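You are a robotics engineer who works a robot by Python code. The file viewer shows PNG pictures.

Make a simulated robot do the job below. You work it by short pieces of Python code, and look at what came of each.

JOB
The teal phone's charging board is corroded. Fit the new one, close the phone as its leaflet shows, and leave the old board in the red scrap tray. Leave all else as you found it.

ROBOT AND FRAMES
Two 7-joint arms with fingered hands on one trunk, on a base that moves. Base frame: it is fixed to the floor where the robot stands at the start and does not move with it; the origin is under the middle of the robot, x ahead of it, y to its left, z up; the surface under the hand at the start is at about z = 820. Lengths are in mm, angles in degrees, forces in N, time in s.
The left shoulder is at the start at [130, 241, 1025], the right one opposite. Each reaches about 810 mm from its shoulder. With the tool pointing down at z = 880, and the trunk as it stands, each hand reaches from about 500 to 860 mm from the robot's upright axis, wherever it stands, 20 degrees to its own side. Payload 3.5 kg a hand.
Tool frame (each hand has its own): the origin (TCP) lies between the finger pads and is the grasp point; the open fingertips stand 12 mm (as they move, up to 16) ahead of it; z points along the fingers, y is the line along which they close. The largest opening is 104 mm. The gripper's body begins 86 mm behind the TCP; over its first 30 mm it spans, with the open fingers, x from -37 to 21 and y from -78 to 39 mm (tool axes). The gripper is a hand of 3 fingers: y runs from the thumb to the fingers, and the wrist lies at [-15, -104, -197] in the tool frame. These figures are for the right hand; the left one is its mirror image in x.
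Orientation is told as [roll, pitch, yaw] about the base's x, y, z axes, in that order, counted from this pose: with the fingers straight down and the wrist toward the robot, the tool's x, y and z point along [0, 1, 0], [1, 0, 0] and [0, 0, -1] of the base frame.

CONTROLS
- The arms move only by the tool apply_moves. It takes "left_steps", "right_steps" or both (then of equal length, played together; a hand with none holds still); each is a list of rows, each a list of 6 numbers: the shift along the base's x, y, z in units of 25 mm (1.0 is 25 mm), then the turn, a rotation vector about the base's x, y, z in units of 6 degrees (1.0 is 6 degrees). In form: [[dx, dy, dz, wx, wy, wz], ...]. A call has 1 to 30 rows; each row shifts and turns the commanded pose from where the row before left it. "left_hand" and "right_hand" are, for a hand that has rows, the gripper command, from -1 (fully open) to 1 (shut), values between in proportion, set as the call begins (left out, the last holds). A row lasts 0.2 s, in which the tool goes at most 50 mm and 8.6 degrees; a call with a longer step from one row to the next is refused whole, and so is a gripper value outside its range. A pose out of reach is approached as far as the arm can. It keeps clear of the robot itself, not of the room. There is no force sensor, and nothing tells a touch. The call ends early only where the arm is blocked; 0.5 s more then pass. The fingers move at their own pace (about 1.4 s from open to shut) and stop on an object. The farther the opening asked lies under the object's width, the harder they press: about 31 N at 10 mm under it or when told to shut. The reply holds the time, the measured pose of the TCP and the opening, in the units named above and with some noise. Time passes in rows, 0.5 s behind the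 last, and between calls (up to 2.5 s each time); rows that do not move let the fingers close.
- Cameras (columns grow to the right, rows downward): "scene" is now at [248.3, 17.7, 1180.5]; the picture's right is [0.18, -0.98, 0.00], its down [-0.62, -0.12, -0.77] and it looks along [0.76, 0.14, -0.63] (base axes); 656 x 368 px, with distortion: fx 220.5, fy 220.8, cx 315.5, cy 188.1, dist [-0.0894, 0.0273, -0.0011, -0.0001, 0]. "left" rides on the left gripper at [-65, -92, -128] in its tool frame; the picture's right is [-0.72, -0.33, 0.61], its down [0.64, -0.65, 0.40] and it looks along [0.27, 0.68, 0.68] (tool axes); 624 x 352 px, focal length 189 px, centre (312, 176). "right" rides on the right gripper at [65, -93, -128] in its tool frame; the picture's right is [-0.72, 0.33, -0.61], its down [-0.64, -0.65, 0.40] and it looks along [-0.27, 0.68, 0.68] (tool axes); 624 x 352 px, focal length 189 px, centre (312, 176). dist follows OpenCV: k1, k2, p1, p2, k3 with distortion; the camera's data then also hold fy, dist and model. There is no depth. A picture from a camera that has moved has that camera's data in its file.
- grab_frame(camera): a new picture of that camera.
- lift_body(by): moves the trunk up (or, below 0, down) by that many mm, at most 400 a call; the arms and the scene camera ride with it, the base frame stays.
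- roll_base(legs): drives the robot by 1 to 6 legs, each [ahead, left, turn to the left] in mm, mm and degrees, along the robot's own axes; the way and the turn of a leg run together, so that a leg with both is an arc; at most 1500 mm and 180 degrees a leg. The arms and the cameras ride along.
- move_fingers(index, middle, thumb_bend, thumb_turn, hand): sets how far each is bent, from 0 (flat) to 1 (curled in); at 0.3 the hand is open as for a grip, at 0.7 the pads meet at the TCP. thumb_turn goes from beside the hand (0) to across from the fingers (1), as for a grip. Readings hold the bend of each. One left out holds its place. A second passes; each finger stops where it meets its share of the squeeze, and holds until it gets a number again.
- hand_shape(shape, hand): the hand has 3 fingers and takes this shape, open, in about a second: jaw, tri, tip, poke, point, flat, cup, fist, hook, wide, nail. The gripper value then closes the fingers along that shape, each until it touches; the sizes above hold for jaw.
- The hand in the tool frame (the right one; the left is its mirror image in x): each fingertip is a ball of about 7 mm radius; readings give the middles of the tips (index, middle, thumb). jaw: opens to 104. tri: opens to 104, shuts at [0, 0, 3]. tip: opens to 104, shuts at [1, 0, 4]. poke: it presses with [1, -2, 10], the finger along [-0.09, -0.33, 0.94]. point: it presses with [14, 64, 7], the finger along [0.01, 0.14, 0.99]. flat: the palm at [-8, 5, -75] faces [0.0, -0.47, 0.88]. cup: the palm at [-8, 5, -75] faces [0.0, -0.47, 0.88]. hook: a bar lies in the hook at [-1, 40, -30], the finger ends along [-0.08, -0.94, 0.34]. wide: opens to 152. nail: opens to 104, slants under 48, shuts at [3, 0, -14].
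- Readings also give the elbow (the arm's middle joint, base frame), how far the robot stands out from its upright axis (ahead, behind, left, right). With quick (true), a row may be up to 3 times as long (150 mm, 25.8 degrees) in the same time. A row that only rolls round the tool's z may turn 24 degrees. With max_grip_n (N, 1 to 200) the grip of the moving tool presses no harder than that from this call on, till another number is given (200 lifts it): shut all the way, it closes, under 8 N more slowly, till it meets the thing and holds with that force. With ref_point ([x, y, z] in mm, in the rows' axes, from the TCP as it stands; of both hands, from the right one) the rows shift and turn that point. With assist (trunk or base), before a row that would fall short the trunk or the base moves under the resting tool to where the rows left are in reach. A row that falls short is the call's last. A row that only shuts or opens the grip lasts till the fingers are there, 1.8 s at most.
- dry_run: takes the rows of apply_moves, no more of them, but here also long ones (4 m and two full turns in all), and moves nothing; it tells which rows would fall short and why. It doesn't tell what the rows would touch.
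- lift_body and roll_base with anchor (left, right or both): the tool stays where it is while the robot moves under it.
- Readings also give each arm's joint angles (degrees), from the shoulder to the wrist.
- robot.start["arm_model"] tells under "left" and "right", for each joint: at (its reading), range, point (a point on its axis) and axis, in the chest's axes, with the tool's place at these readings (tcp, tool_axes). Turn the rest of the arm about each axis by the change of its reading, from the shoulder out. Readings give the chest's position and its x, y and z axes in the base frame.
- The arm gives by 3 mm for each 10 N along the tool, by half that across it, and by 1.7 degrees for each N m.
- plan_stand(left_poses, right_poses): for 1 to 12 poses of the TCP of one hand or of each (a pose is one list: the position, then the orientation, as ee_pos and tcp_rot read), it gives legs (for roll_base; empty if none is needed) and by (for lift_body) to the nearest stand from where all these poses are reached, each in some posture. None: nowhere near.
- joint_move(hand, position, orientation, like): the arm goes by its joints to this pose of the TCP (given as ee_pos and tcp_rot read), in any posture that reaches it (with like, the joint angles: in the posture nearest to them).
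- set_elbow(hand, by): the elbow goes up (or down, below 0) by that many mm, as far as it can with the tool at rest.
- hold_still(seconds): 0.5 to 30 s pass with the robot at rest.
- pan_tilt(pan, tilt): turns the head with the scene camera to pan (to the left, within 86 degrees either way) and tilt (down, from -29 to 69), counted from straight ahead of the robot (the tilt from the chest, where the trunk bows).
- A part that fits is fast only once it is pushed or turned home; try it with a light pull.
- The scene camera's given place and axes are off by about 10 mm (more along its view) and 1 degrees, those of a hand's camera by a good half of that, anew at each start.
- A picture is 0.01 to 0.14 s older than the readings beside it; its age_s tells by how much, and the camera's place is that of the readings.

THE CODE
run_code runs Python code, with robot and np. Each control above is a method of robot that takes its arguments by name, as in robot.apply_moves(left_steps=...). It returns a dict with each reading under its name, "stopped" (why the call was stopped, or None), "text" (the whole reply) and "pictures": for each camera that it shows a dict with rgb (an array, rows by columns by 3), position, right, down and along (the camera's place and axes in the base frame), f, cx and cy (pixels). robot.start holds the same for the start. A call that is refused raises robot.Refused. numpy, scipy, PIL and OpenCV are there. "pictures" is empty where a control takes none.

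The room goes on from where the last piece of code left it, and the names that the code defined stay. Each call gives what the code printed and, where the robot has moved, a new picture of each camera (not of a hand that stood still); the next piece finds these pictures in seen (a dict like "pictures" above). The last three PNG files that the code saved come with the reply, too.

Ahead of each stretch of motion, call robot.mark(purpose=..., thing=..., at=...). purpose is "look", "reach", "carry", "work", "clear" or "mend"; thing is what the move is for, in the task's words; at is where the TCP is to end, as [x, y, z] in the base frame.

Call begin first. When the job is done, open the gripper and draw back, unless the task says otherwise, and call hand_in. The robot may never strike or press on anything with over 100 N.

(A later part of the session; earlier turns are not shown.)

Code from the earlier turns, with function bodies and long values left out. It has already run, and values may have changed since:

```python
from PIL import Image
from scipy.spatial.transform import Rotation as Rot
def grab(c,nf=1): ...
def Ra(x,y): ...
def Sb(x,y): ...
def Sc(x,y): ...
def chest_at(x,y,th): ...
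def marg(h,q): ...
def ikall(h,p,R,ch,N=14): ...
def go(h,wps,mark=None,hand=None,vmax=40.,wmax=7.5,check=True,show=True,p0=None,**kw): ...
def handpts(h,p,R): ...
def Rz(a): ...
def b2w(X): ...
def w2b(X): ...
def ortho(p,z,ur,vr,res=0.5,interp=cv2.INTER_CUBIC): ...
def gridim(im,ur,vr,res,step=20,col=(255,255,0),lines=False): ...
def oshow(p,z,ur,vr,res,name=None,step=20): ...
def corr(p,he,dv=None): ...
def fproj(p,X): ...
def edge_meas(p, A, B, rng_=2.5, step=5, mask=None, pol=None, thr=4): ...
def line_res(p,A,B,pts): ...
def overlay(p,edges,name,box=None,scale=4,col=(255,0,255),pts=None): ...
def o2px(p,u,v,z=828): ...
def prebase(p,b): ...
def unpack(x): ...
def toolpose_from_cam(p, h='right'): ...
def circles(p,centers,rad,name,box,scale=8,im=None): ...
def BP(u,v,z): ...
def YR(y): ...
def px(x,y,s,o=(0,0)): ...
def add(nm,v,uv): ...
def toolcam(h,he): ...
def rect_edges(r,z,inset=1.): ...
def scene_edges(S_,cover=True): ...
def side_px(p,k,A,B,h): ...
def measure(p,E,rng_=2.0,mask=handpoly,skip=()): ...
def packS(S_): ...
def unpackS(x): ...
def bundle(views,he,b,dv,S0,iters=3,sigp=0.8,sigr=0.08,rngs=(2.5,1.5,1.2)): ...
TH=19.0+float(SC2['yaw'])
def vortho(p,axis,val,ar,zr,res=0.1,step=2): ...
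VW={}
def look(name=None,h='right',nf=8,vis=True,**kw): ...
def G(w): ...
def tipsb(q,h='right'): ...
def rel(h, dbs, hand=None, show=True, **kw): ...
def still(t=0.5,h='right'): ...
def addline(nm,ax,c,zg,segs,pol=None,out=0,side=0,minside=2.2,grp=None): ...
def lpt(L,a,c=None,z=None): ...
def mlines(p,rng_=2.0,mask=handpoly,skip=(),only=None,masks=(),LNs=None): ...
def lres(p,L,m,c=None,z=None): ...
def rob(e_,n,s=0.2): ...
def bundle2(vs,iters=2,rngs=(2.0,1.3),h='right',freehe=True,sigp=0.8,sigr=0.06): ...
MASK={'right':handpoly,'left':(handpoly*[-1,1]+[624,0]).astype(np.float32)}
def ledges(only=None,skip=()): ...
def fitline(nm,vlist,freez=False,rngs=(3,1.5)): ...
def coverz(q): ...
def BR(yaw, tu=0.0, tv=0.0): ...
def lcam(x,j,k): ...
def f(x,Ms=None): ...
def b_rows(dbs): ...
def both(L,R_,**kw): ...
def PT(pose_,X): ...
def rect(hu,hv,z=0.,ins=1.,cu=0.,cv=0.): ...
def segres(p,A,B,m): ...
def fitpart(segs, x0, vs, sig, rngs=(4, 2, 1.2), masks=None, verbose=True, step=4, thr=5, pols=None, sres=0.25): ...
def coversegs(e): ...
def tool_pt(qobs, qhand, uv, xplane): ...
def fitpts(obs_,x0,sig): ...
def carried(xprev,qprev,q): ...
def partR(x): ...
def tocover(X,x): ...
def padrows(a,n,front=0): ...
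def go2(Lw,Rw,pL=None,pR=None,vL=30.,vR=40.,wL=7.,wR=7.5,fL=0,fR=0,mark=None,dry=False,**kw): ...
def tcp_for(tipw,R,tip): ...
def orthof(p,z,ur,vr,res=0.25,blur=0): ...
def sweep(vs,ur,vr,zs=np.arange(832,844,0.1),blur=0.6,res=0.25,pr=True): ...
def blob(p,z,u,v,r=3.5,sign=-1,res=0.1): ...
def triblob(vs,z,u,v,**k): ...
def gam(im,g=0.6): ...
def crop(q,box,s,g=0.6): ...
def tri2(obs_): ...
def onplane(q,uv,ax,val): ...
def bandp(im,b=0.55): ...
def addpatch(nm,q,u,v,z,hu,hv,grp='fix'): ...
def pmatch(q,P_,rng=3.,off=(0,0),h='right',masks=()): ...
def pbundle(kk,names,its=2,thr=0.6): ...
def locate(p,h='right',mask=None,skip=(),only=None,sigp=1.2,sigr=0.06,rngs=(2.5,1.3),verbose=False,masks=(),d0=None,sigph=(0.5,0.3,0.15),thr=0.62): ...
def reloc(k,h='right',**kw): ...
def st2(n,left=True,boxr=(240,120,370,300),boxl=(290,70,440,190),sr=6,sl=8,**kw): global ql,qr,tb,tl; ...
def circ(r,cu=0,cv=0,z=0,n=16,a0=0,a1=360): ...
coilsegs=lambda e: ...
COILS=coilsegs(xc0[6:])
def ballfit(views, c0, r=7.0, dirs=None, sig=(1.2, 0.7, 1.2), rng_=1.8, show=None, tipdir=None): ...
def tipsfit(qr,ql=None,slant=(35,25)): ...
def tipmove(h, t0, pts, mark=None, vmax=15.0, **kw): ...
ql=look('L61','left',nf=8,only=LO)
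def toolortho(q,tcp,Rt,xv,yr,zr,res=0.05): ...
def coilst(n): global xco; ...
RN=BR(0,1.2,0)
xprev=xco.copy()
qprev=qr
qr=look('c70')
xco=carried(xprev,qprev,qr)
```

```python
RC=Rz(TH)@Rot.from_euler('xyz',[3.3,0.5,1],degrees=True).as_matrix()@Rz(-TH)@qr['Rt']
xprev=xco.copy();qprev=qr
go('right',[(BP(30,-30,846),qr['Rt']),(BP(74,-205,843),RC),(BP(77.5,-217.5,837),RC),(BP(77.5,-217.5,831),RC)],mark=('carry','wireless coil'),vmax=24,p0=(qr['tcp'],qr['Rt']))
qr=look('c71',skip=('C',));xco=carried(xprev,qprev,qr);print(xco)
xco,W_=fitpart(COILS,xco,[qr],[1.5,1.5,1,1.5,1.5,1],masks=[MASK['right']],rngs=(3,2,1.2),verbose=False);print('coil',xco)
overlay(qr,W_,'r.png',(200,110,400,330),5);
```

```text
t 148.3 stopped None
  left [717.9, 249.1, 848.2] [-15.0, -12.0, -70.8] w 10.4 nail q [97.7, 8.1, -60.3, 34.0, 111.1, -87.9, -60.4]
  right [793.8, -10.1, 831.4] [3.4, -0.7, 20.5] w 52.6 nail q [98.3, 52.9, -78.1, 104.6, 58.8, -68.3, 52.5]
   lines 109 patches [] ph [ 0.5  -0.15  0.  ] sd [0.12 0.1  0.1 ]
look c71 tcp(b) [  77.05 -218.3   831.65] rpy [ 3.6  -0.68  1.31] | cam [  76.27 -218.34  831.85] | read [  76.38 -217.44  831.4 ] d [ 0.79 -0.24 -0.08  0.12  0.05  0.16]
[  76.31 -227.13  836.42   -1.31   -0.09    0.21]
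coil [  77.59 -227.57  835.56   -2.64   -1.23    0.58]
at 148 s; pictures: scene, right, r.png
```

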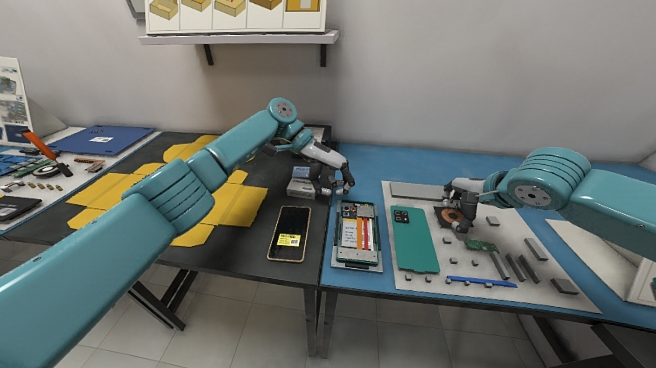

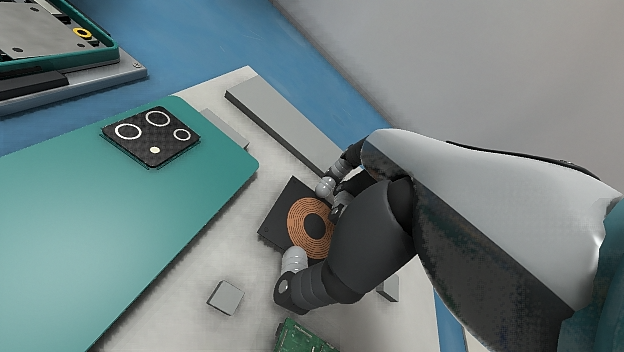

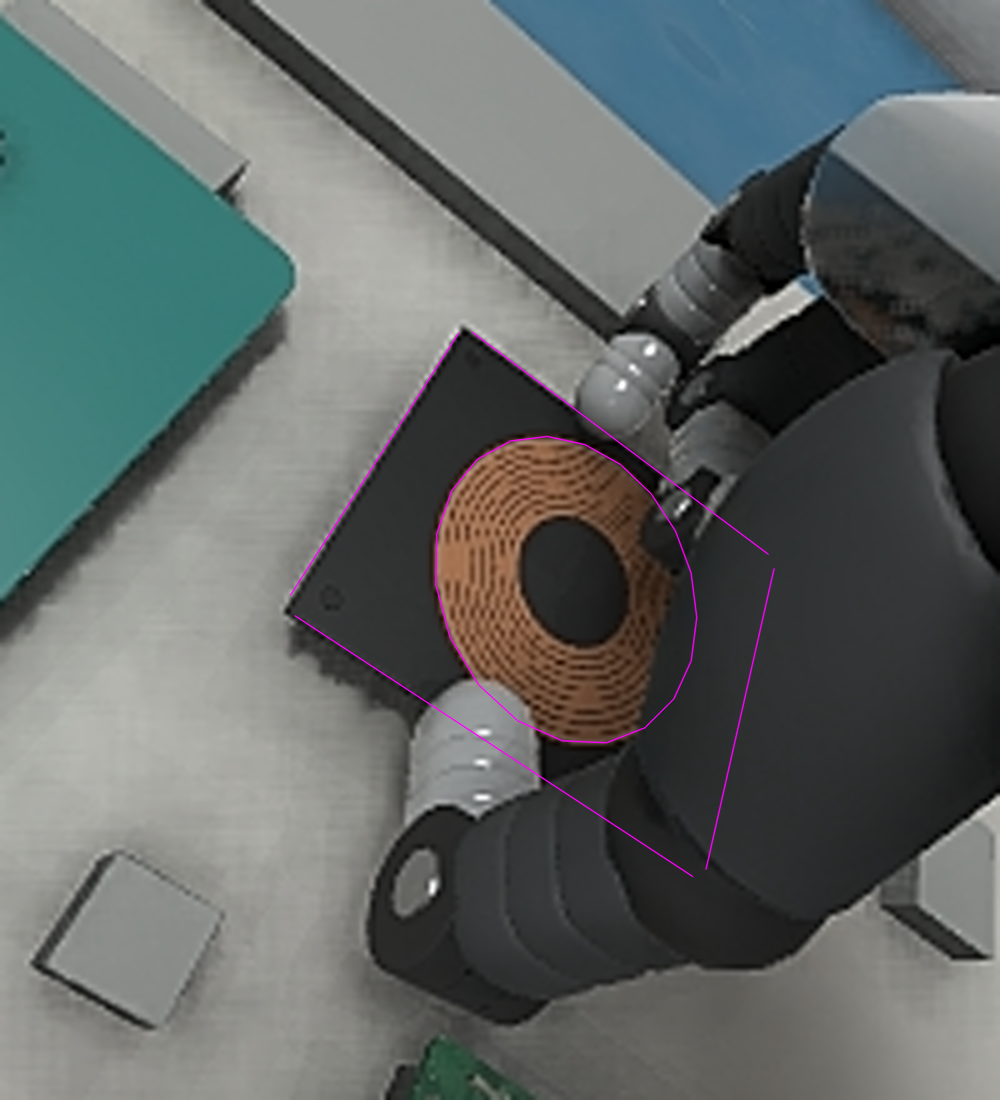

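```python
robot.mark(purpose='clear',thing='wireless coil',at=[float(a) for a in BP(77,-218,846)])
rel('right',[(0,0,0.5),(0,0,4),(0,0,9)],hand=G(56))
qr=look('c72',skip=('C',))
xco,W_=fitpart(COILS,[77,-227,833.9,0,0,0.5],[qr],[1.5,1.5,.3,.3,.3,1],masks=[MASK['right']],rngs=(3,2,1.2),verbose=False);print('coil',xco)
COIL_ST=xco.copy();GSKIP=['cover','B','D','E','C'];PSKIP=['ring']
overlay(qr,W_,'a.png',(200,110,400,330),4)
go('right',[(BP(70,-150,862),YR(0)),(BP(64,-40,858),YR(0)),(BP(64.5,-23,843),YR(0))],mark=('reach','top plate'),vmax=40,hand=G(32),p0=(qr['tcp'],qr['Rt']),show=False,max_grip_n=4)
st2(73,boxl=(270,100,430,230),boxr=(230,130,380,300))
print('balls',tipsfit(qr,ql,(25,13)).round(1).tolist(),tipsfit(qr,None,(25,13)).round(1).tolist())
```

```text
t 149.3 stop None [  78.39 -218.67  843.8 ] [3.5, -0.8, 20.5] w 55.6 [[-0.5, 35.2, -8.1], [-8.2, -4.2, -48.0], [-0.1, -35.8, -8.7]]
   lines 107 patches [] ph [ 0.5  -0.15  0.  ] sd [0.13 0.22 0.12]
look c72 tcp(b) [  78.16 -218.77  845.12] rpy [ 3.45 -0.75  1.27] | cam [  78.56 -216.91  846.01] | read [  78.39 -218.67  843.8 ] d [ 0.23 -2.11 -0.85  0.07  0.    0.04]
coil [  78.01 -227.18  833.97    0.06   -0.2     1.61]
   lines 81 patches ['scrFL', 'tph_fr', 'tph_fl', 'blue', 'red', 'dark', 'pcb'] ph [ 0.42 -0.02 -0.04] sd [0.19 0.1  0.1 ]
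look c73 tcp(b) [ 62.7  -20.1  842.08] rpy [ 0.32  0.07 -0.37] | cam [ 64.06 -19.29 842.84] | read [ 63.16 -19.94 841.5 ] d [-0.89 -1.2  -0.66  0.03  0.05 -0.04]
R tips [[86.7, -18.7, 856.0], [39.3, -17.2, 857.1]] w 33.0 [0.69, 0.93, 0.5, 1.0]
   lines 113 patches ['scrNL', 'tph_fr', 'tph_nr', 'blue', 'dark', 'holeL', 'holeM'] ph [ 0.76 -0.46 -0.06] sd [0.16 0.14 0.23]
look L73 tcp(b) [ 90.42  50.66 849.39] rpy [-14.99 -11.84 -90.08] | cam [ 90.82  51.63 848.1 ] | read [ 90.15  52.2  848.3 ] d [-0.31 -1.32  1.39  0.08 -0.04  0.1 ]
L tip [ 91.6  42.3 866.3] [-2.7, 11.6, -14.6]
balls [[85.3, -19.0, 856.0], [38.8, -18.1, 858.1]] [[85.4, -19.1, 855.9], [38.4, -17.9, 858.6]]
at 151 s; pictures: scene, right, a.png, r.png, l.png
```

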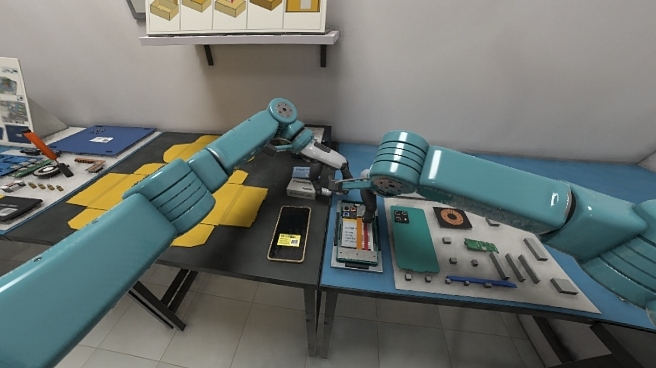

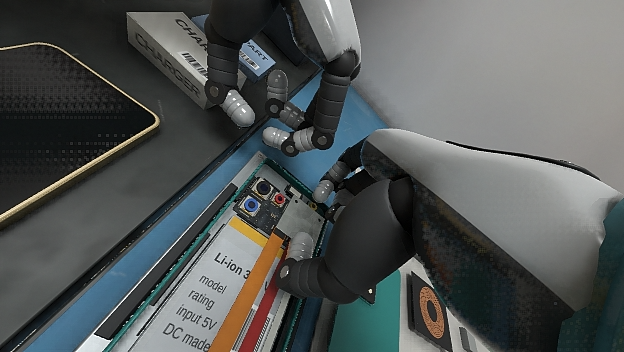

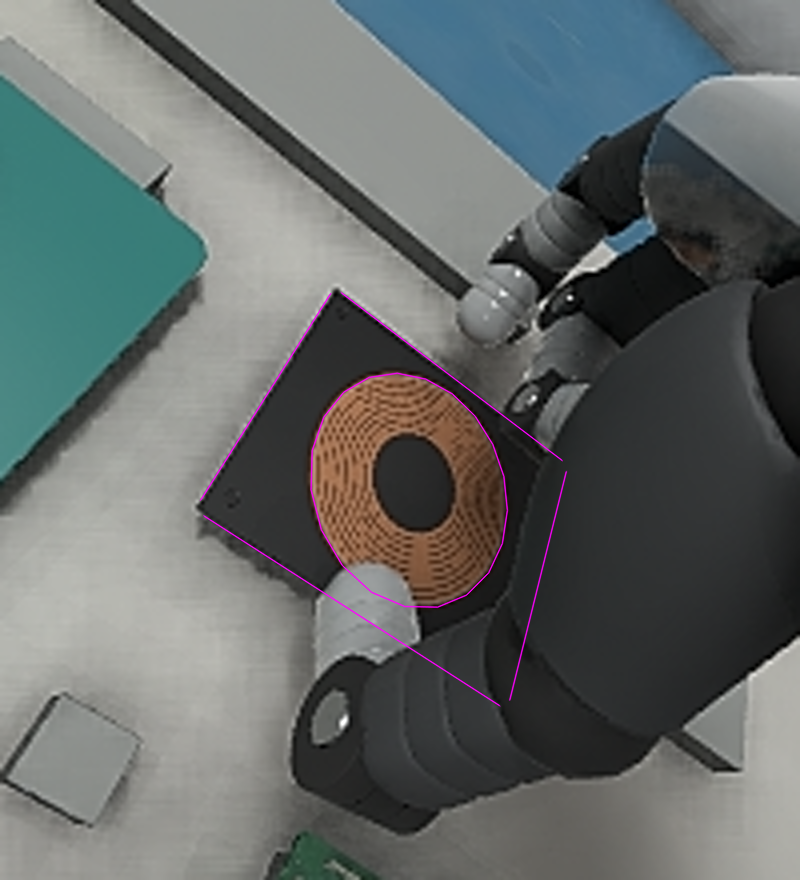

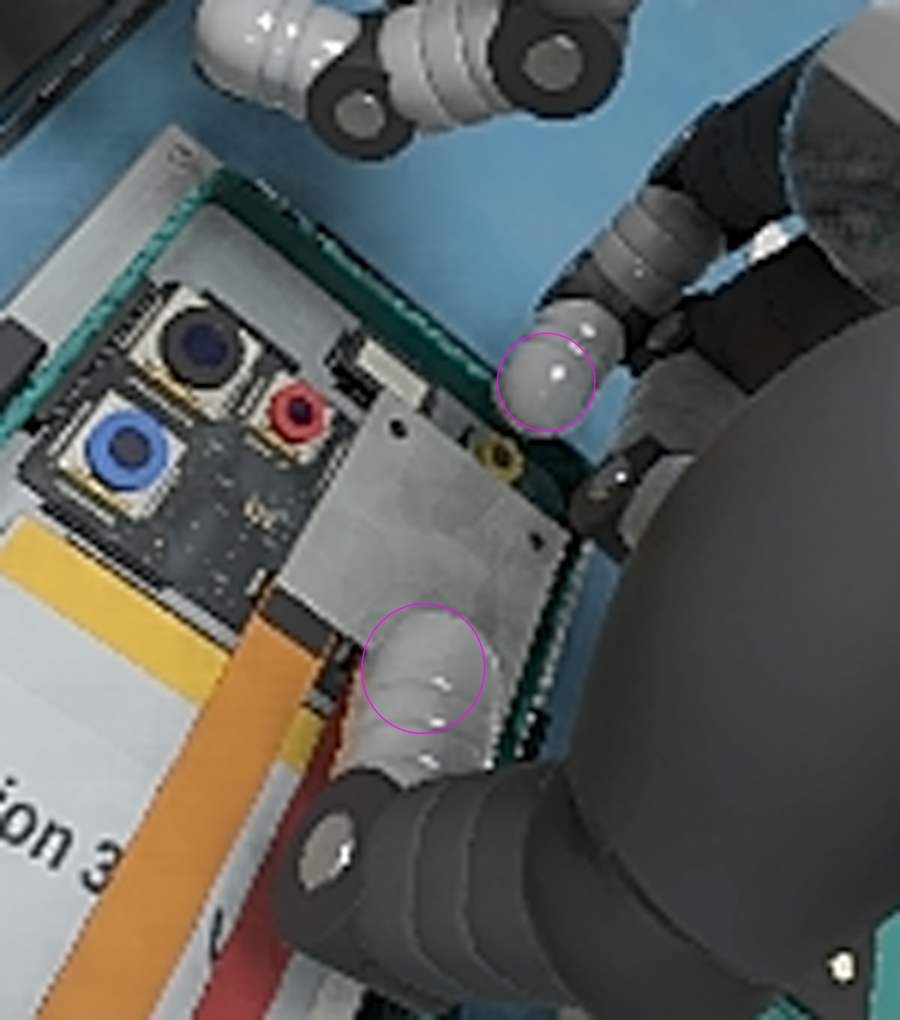

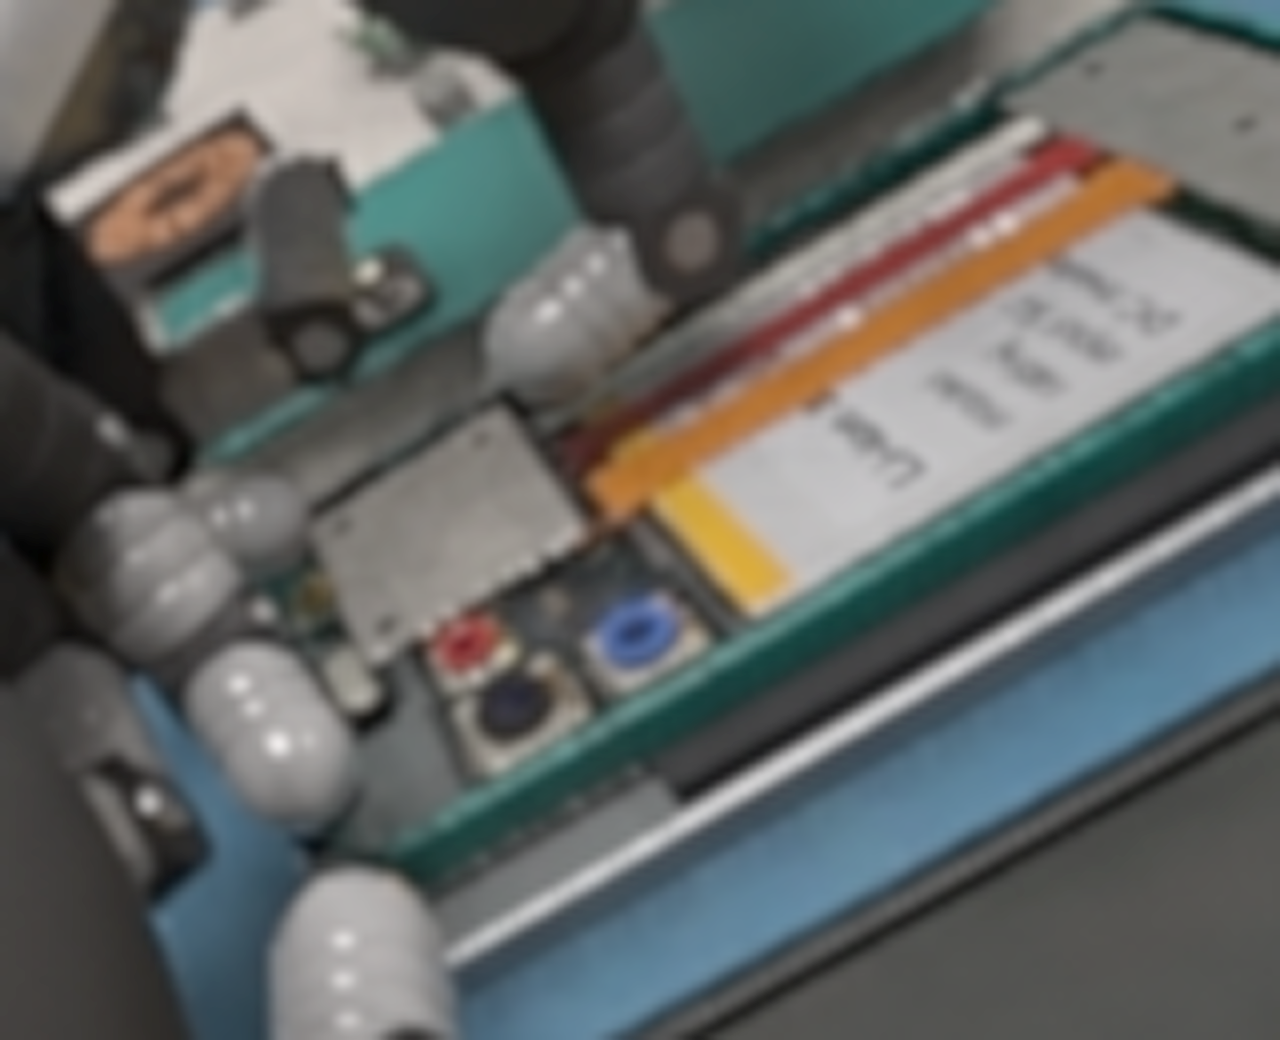

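```python
tsegs=lambda e: rect(e[0],e[1],0,2)
vs=[VW[k] for k in ['c46','c47','c48']]
h1=triblob([VW['c46'],VW['c47'],VW['c48']],838.8,71,-8.8,r=2.8);h2=blob(VW['c46'],h1[2],71,-36.7,2.8);h3=blob(VW['c46'],h1[2],45,-36.9,2.8);print(h1,h2,h3,blob(VW['c48'],h1[2],45,-36.9,2.5))
vs=[VW[k] for k in ['c58','c61','c59','c73']]
g1=triblob(vs,838.8,76.7,-8.3,r=2.8);g2=triblob(vs,838.8,76.7,-36,r=2.8);g3=triblob(vs[:3],838.8,51.5,-35.5,r=2.8)
xt,W_=fitpart(tsegs,[64,-22,838.8,0,0,0,17.5,18.7],[VW['c58'],VW['c61'],VW['c73'],VW['L73']],[1,1,.3,.5,.5,1,1,1],masks=[MASK['right']]*3+[MASK['left']],rngs=(2,1.2))
a=oshow(VW['c46'],838.8,(30,100),(-50,10),0.1,None,5);b=oshow(VW['c61'],838.8,(30,100),(-50,10),0.1,None,5);c=oshow(VW['c73'],838.8,(30,100),(-50,10),0.1,None,5)
Image.fromarray(gam(np.hstack([a,b,c]),0.8)).save('a.png')
```

```text
tri [ 71.09  -8.78 838.94] res [0.05, 0.14, 0.09]
[ 71.09  -8.78 838.94] [ 70.95 -36.83 838.94] [ 44.95 -37.08 838.94] [ 44.46 -38.13 838.94]
tri [ 76.96  -8.2  838.23] res [0.26, 0.16, 0.1, 0.01]
tri [ 75.94 -35.98 839.27] res [0.21, 0.23, 0.02, 0.0]
tri [  9.59 -29.32 888.86] res [0.08, 0.04, 0.05]
fit [ 63.48 -21.72 839.05  -0.5    0.32  -0.6   17.53  18.94] sd [0.13 0.08 0.15 0.35 0.43 0.33 0.13 0.08]
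    {0: (0.0, 7), 1: (-0.03, 6), 2: (-0.21, 4), 3: (-0.13, 4)}
    {0: (0.06, 7), 1: (-0.07, 6), 2: (0.15, 4), 3: (0.13, 4)}
    {0: (0.04, 6), 1: (0.04, 8), 3: (-0.0, 7)}
    {0: (-0.24, 3), 2: (0.07, 4), 3: (-1.43, 6)}
at 151 s; pictures: a.png
```

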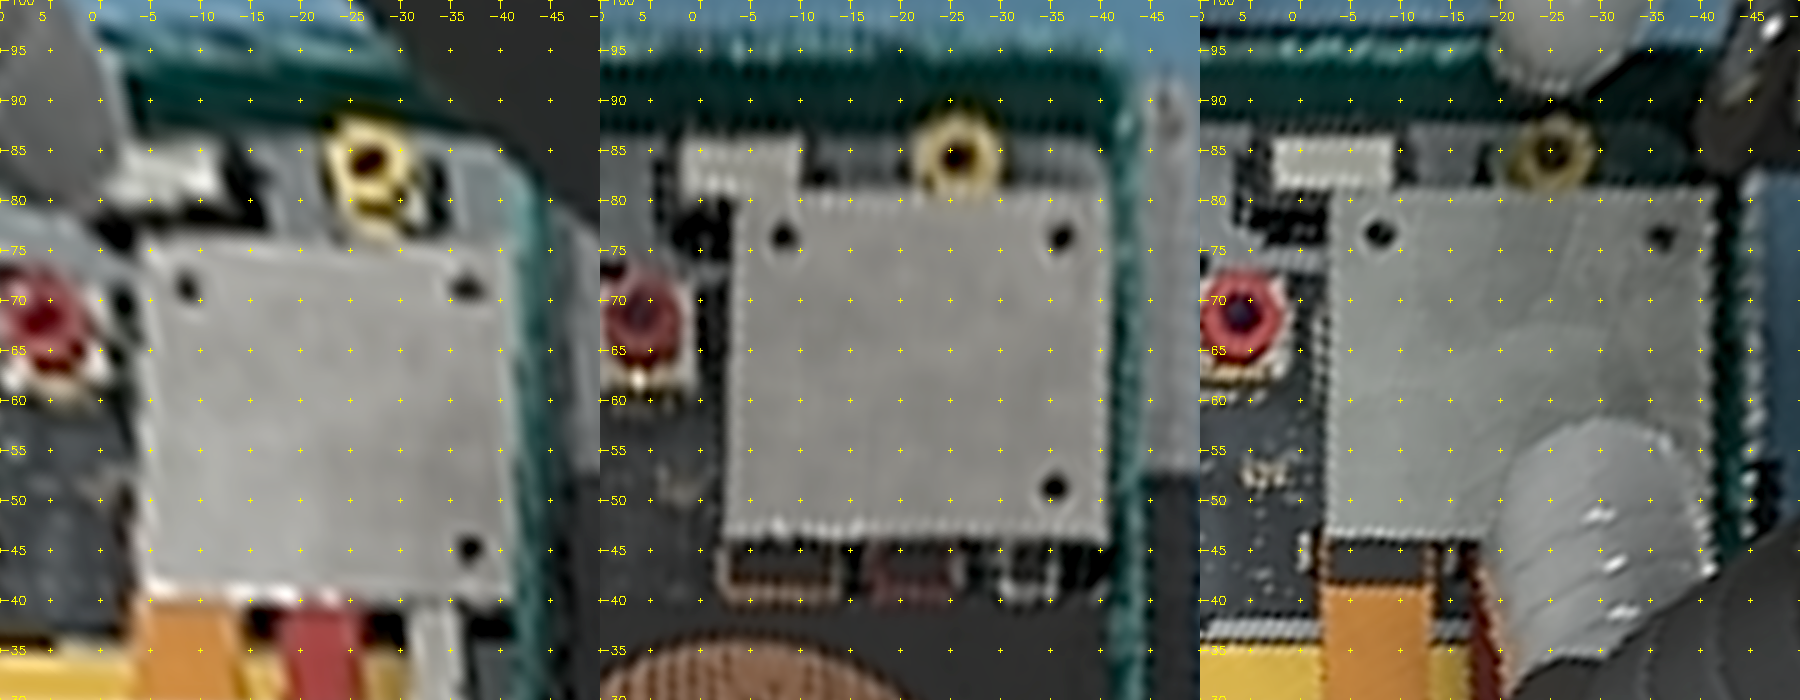

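```python
TOP0=np.array([58.0,-22.8,838.9,0,0,0]);TOPS=rect(17.55,18.9,0,2);xt=xt[:6]
def partst(n,segs,x0,boxl,boxr=(230,130,380,300),sl=(25,13),sig=(1.5,1,1.5,1.5,1.5,1.5),useleft=True,**kw):
    st2(n,left=useleft,boxl=boxl,boxr=boxr,**kw)
    print('balls',tipsfit(qr,ql if useleft else None,sl).round(1).tolist(),tipsfit(qr,None,sl).round(1).tolist())
    vs=[qr,ql] if useleft else [qr]
    xx,W_=fitpart(segs,x0,vs,sig,masks=[MASK['right'],MASK['left']],rngs=(3,2,1.2),verbose=False);print('part',xx)
    Image.fromarray(gam(overlay(qr,W_,None,boxr,6),0.8)).save('r.png')
    if useleft: Image.fromarray(gam(overlay(ql,W_,None,boxl,8),0.8)).save('l.png')
    return xx
rel('right',[(-0.4,0,-4.5,0,-0.8,0),(-0.2,0,-4.5),(0,0,-2.3),(0,0,-1.5)])
xt=partst(74,TOPS,xt,(280,120,400,220))
robot.mark(purpose='work',thing='top plate',at=[float(a) for a in BP(62,-20,831)])
rel('right',[(0,0,0),(0,0,0)],hand=G(21),max_grip_n=7)
xt=partst(75,TOPS,xt,(280,120,400,220))
```

```text
t 152.2 stop None [ 62.19 -21.51 828.5 ] [0.0, -0.6, 18.9] w 33.0 [[1.6, 24.0, -13.9], [-9.5, -4.0, -48.1], [2.8, -23.4, -15.0]]
   lines 86 patches ['tph_fr', 'blue', 'red', 'dark', 'pcb'] ph [ 0.39  0.04 -0.03] sd [0.2  0.11 0.13]
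look c74 tcp(b) [ 62.04 -22.24 830.61] rpy [-0.17 -0.57 -0.38] | cam [ 62.29 -21.89 830.53] | read [ 62.19 -21.51 828.5 ] d [-0.09 -0.36  0.09  0.01  0.   -0.05]
R tips [[85.9, -20.8, 844.7], [38.5, -19.2, 845.4]] w 33.0 [0.69, 0.93, 0.5, 1.0]
   lines 108 patches ['scrNL', 'tph_fr', 'tph_nr', 'blue', 'dark', 'pcb', 'holeL', 'holeM'] ph [ 0.65 -0.41 -0.03] sd [0.16 0.14 0.21]
look L74 tcp(b) [ 90.34  50.74 849.25] rpy [-15.01 -11.84 -90.08] | cam [ 90.72  51.68 847.88] | read [ 90.18  52.29 848.1 ] d [-0.27 -1.27  1.46  0.08 -0.04  0.09]
L tip [ 91.5  42.4 866.1] [-2.7, 11.6, -14.6]
balls [[84.5, -20.9, 845.0], [37.5, -19.8, 846.9]] [[84.8, -21.0, 844.6], [37.6, -19.8, 846.7]]
part [ 63.4  -21.72 839.11  -0.87   0.84  -0.79]
t 153.4 stop None [ 61.27 -21.71 830.4 ] [0.1, -0.5, 19.0] w 20.0 [[2.8, 15.0, -14.5], [-8.9, -4.4, -51.1], [2.1, -19.6, -15.1]]
   lines 87 patches ['tph_fr', 'tph_fl', 'blue', 'red', 'dark', 'pcb'] ph [ 0.53  0.05 -0.02] sd [0.18 0.08 0.09]
look c75 tcp(b) [ 60.88 -21.63 830.63] rpy [-0.2  -0.48 -0.29] | cam [ 61.13 -20.2  830.54] | read [ 61.27 -21.71 830.4 ] d [ 0.23 -1.21  0.03 -0.04 -0.02 -0.08]
R tips [[75.8, -18.9, 845.2], [41.2, -19.4, 845.6]] w 20.0 [0.73, 0.96, 0.5, 1.0]
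   lines 108 patches ['scrNL', 'scrNR', 'tph_fr', 'tph_nr', 'blue', 'dark', 'pcb', 'holeL', 'holeM'] ph [ 0.81 -0.53 -0.01] sd [0.16 0.14 0.21]
look L75 tcp(b) [ 89.99  50.71 849.45] rpy [-14.99 -11.85 -90.11] | cam [ 90.43  51.67 848.2 ] | read [ 89.83  52.2  848.4 ] d [-0.29 -1.27  1.33  0.07 -0.04  0.06]
L tip [ 91.1  42.4 866.3] [-2.7, 11.6, -14.6]
balls [[74.5, -19.1, 845.3], [41.6, -19.4, 846.4]] [[74.6, -19.1, 845.2], [41.7, -19.4, 846.2]]
part [ 63.56 -21.78 837.8   -3.66   0.45  -2.04]
at 153 s; pictures: scene, right, r.png, l.png
```

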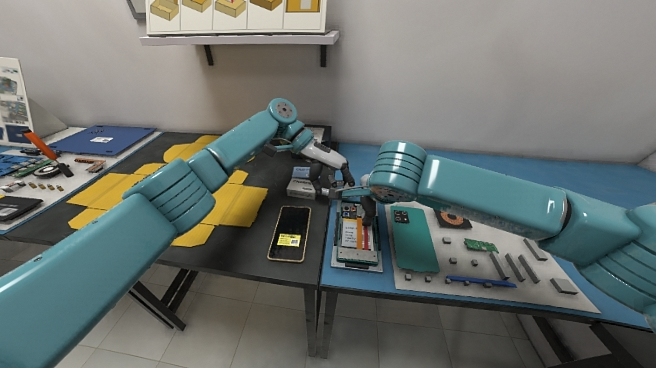

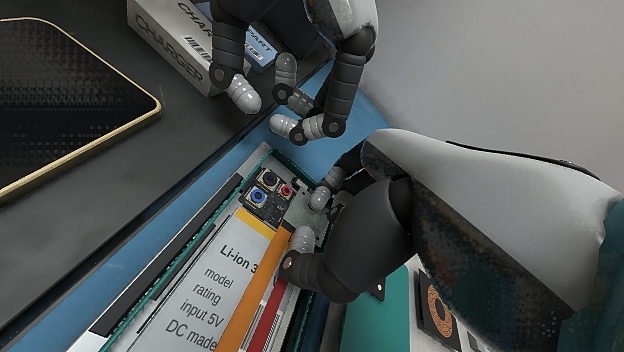

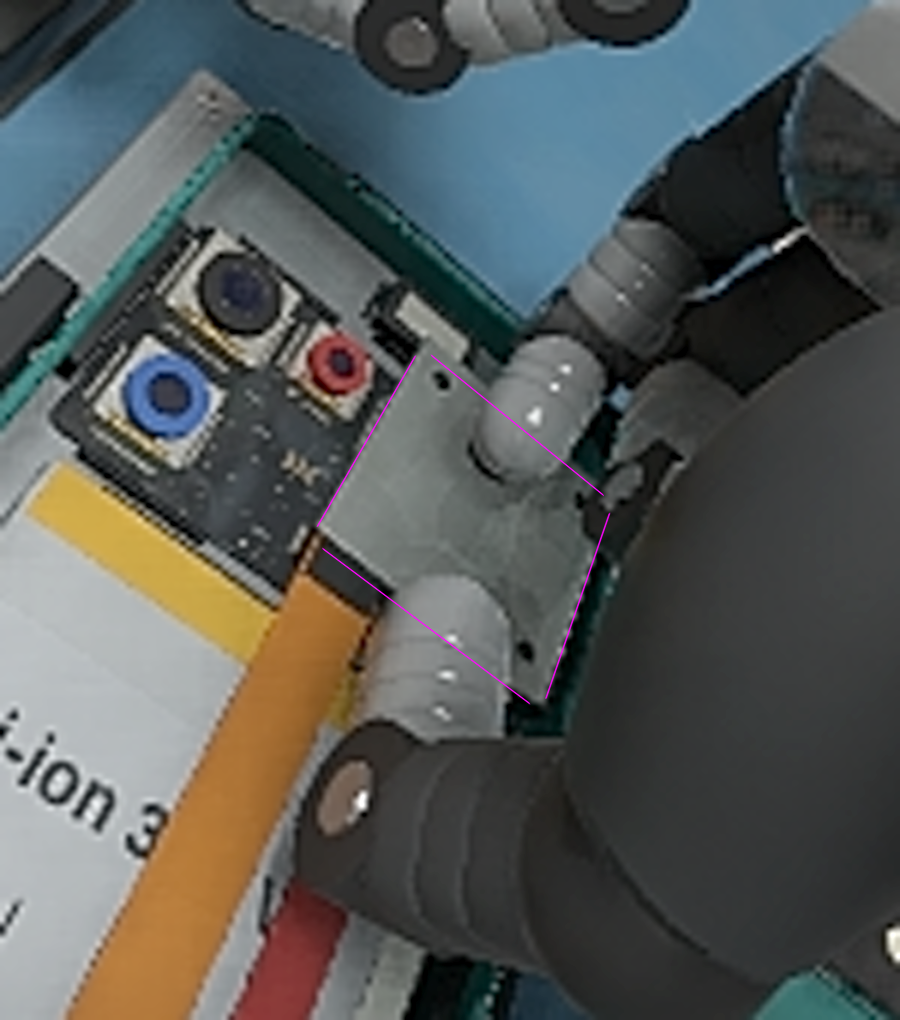

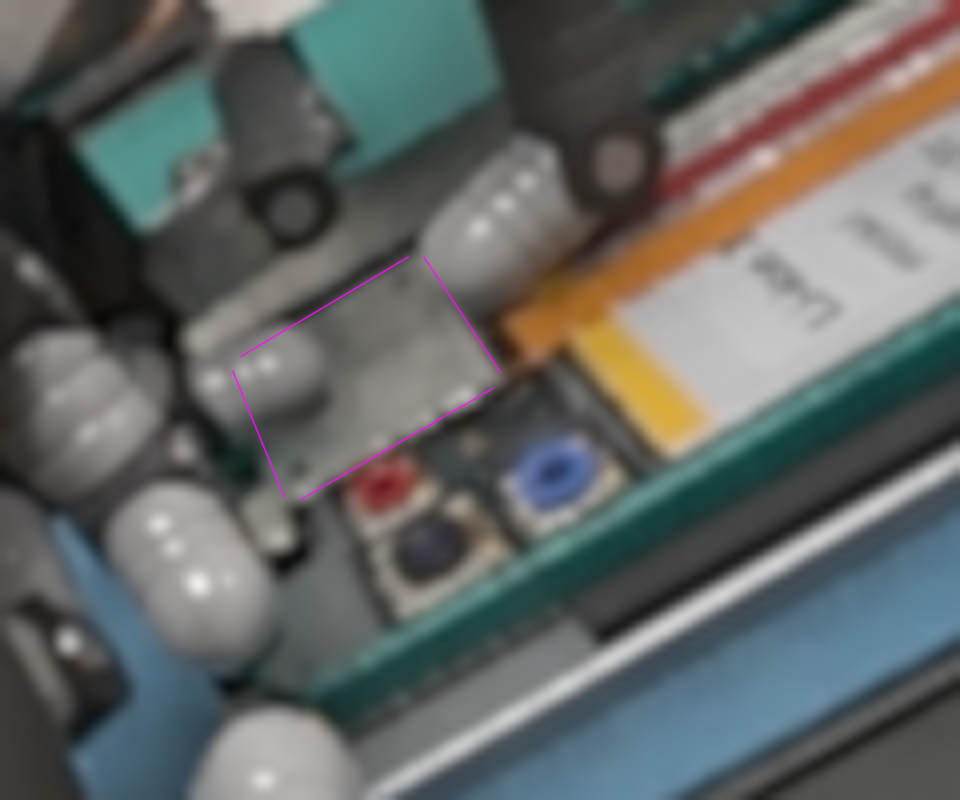

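```python
holes=[(13.0,14.0),(12.95,-14.0),(-13.05,-14.2)]
bx=(230,130,380,300)
ob=[(qr,(13.0,14.0,0),px(442,381,6,bx[:2])),(qr,(-13.05,-14.2,0),px(526,651,6,bx[:2])),(qr,(-17.55,18.9,0),px(320,531,6,bx[:2])),(qr,(-17.55,-18.9,0),px(541,708,6,bx[:2])),
    (ql,(13.0,14.0,0),px(298,467,8,(280,120))),(ql,(-13.05,-14.2,0),px(400,283,8,(280,120)))]
xe=fitpts(ob,xt,[3]*3+[6]*3)
xx,W_=fitpart(TOPS,xe,[qr,ql],[.7,.7,.7,2,2,1.5],masks=[MASK['right'],MASK['left']],rngs=(1.5,1.2));
print(w2b(PT(xx,np.array([[17.55,3,0],[-17.55,3,0],[8,3,0]]))))
a=gam(overlay(qr,W_,None,(270,170,350,260),10),0.7);b=gam(overlay(ql,W_,None,(295,125,375,215),10),0.7)
Image.fromarray(np.hstack([a,b])).save('a.png')
a=crop(VW['c74'],(270,170,350,260),10,0.7);b=crop(VW['L74'],(295,125,375,215),10,0.7)
Image.fromarray(np.hstack([a,b])).save('b.png')
```

```text
pts [ 64.46 -21.77 838.39  -0.53   0.25  -1.65] 0.38092648527956857
fit [ 65.   -21.75 838.04  -3.51  -0.68  -2.36] sd [0.19 0.17 0.21 0.49 0.47 0.53]
    {0: (0.05, 6), 1: (0.19, 5), 3: (0.05, 7)}
    {0: (-1.33, 3), 2: (0.06, 4), 3: (-0.26, 6)}
[[ 82.66 -19.48 838.06]
 [ 47.59 -18.04 837.64]
 [ 73.12 -19.09 837.95]]
at 153 s; pictures: a.png, b.png
```

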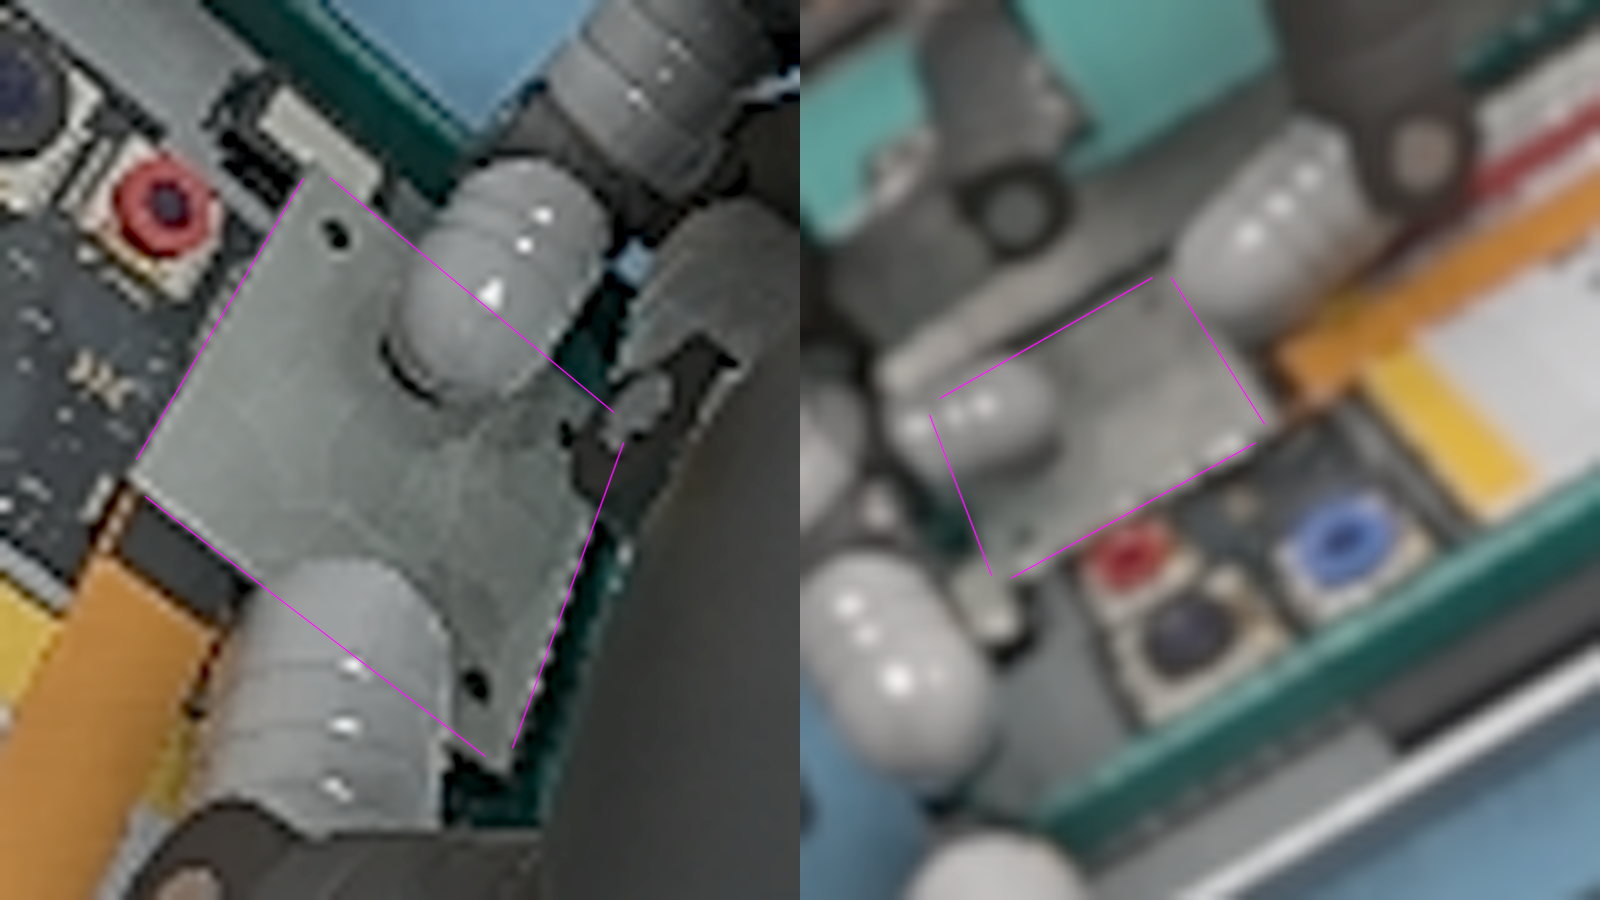

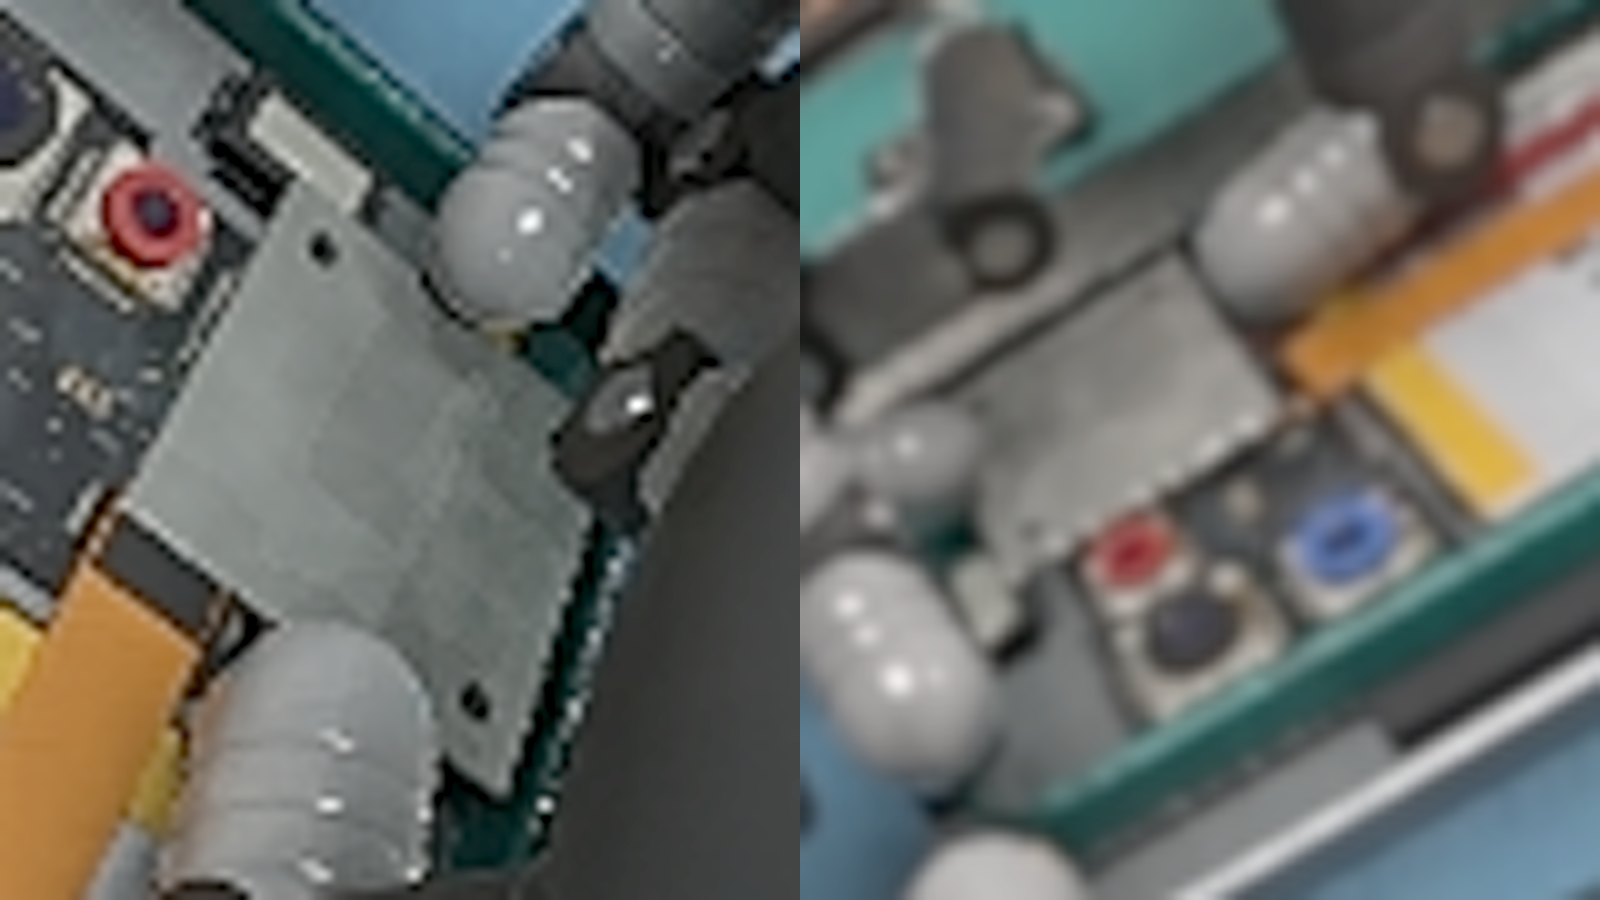

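```python
def nailmodel(c,inward,slant,tip=5.1,top=6.4,bot=7.9,rad=4.25):
    # c ball centre (bench), inward unit vector (bench), slant in deg of nail plane
    inward=np.array(inward,float);dn=np.array([0,0,-1.]);lat=np.cross(inward,dn);s=np.radians(slant)
    ax=inward*np.cos(s)+dn*np.sin(s);do=-inward*np.sin(s)+dn*np.cos(s);E=[]
    for d in (top,bot):
        P_=[c+do*d+ax*(tip-rad+rad*np.cos(t))+lat*rad*np.sin(t) for t in np.radians(np.arange(-90,91,15))]
        E+=[(b2w(a),b2w(b)) for a,b in zip(P_[:-1],P_[1:])]
    return E
ims=[]
for k,c in (('c75',np.array([74.5,-19.1,845.3])),('c74',np.array([84.6,-20.9,844.8]))):
    q=VW[k];box=(300,175,340,220)
    im=gam(overlay(q,nailmodel(c,(-1,0,0),12 if k=='c75' else 18),None,box,20),0.7);ims.append(circles(q,b2w(c[None]),7,None,box,20,im))
Image.fromarray(np.hstack(ims)).save('a.png')
print(w2b(qr['position']))
im=toolortho(VW['c61'],VW['L61']['tcp'],VW['L61']['Rt'],-3,(0,24),(-22,0),0.025);Image.fromarray(im).save('b.png')
```

```text
[-20.87  38.25 955.44]
at 153 s; pictures: a.png, b.png
```

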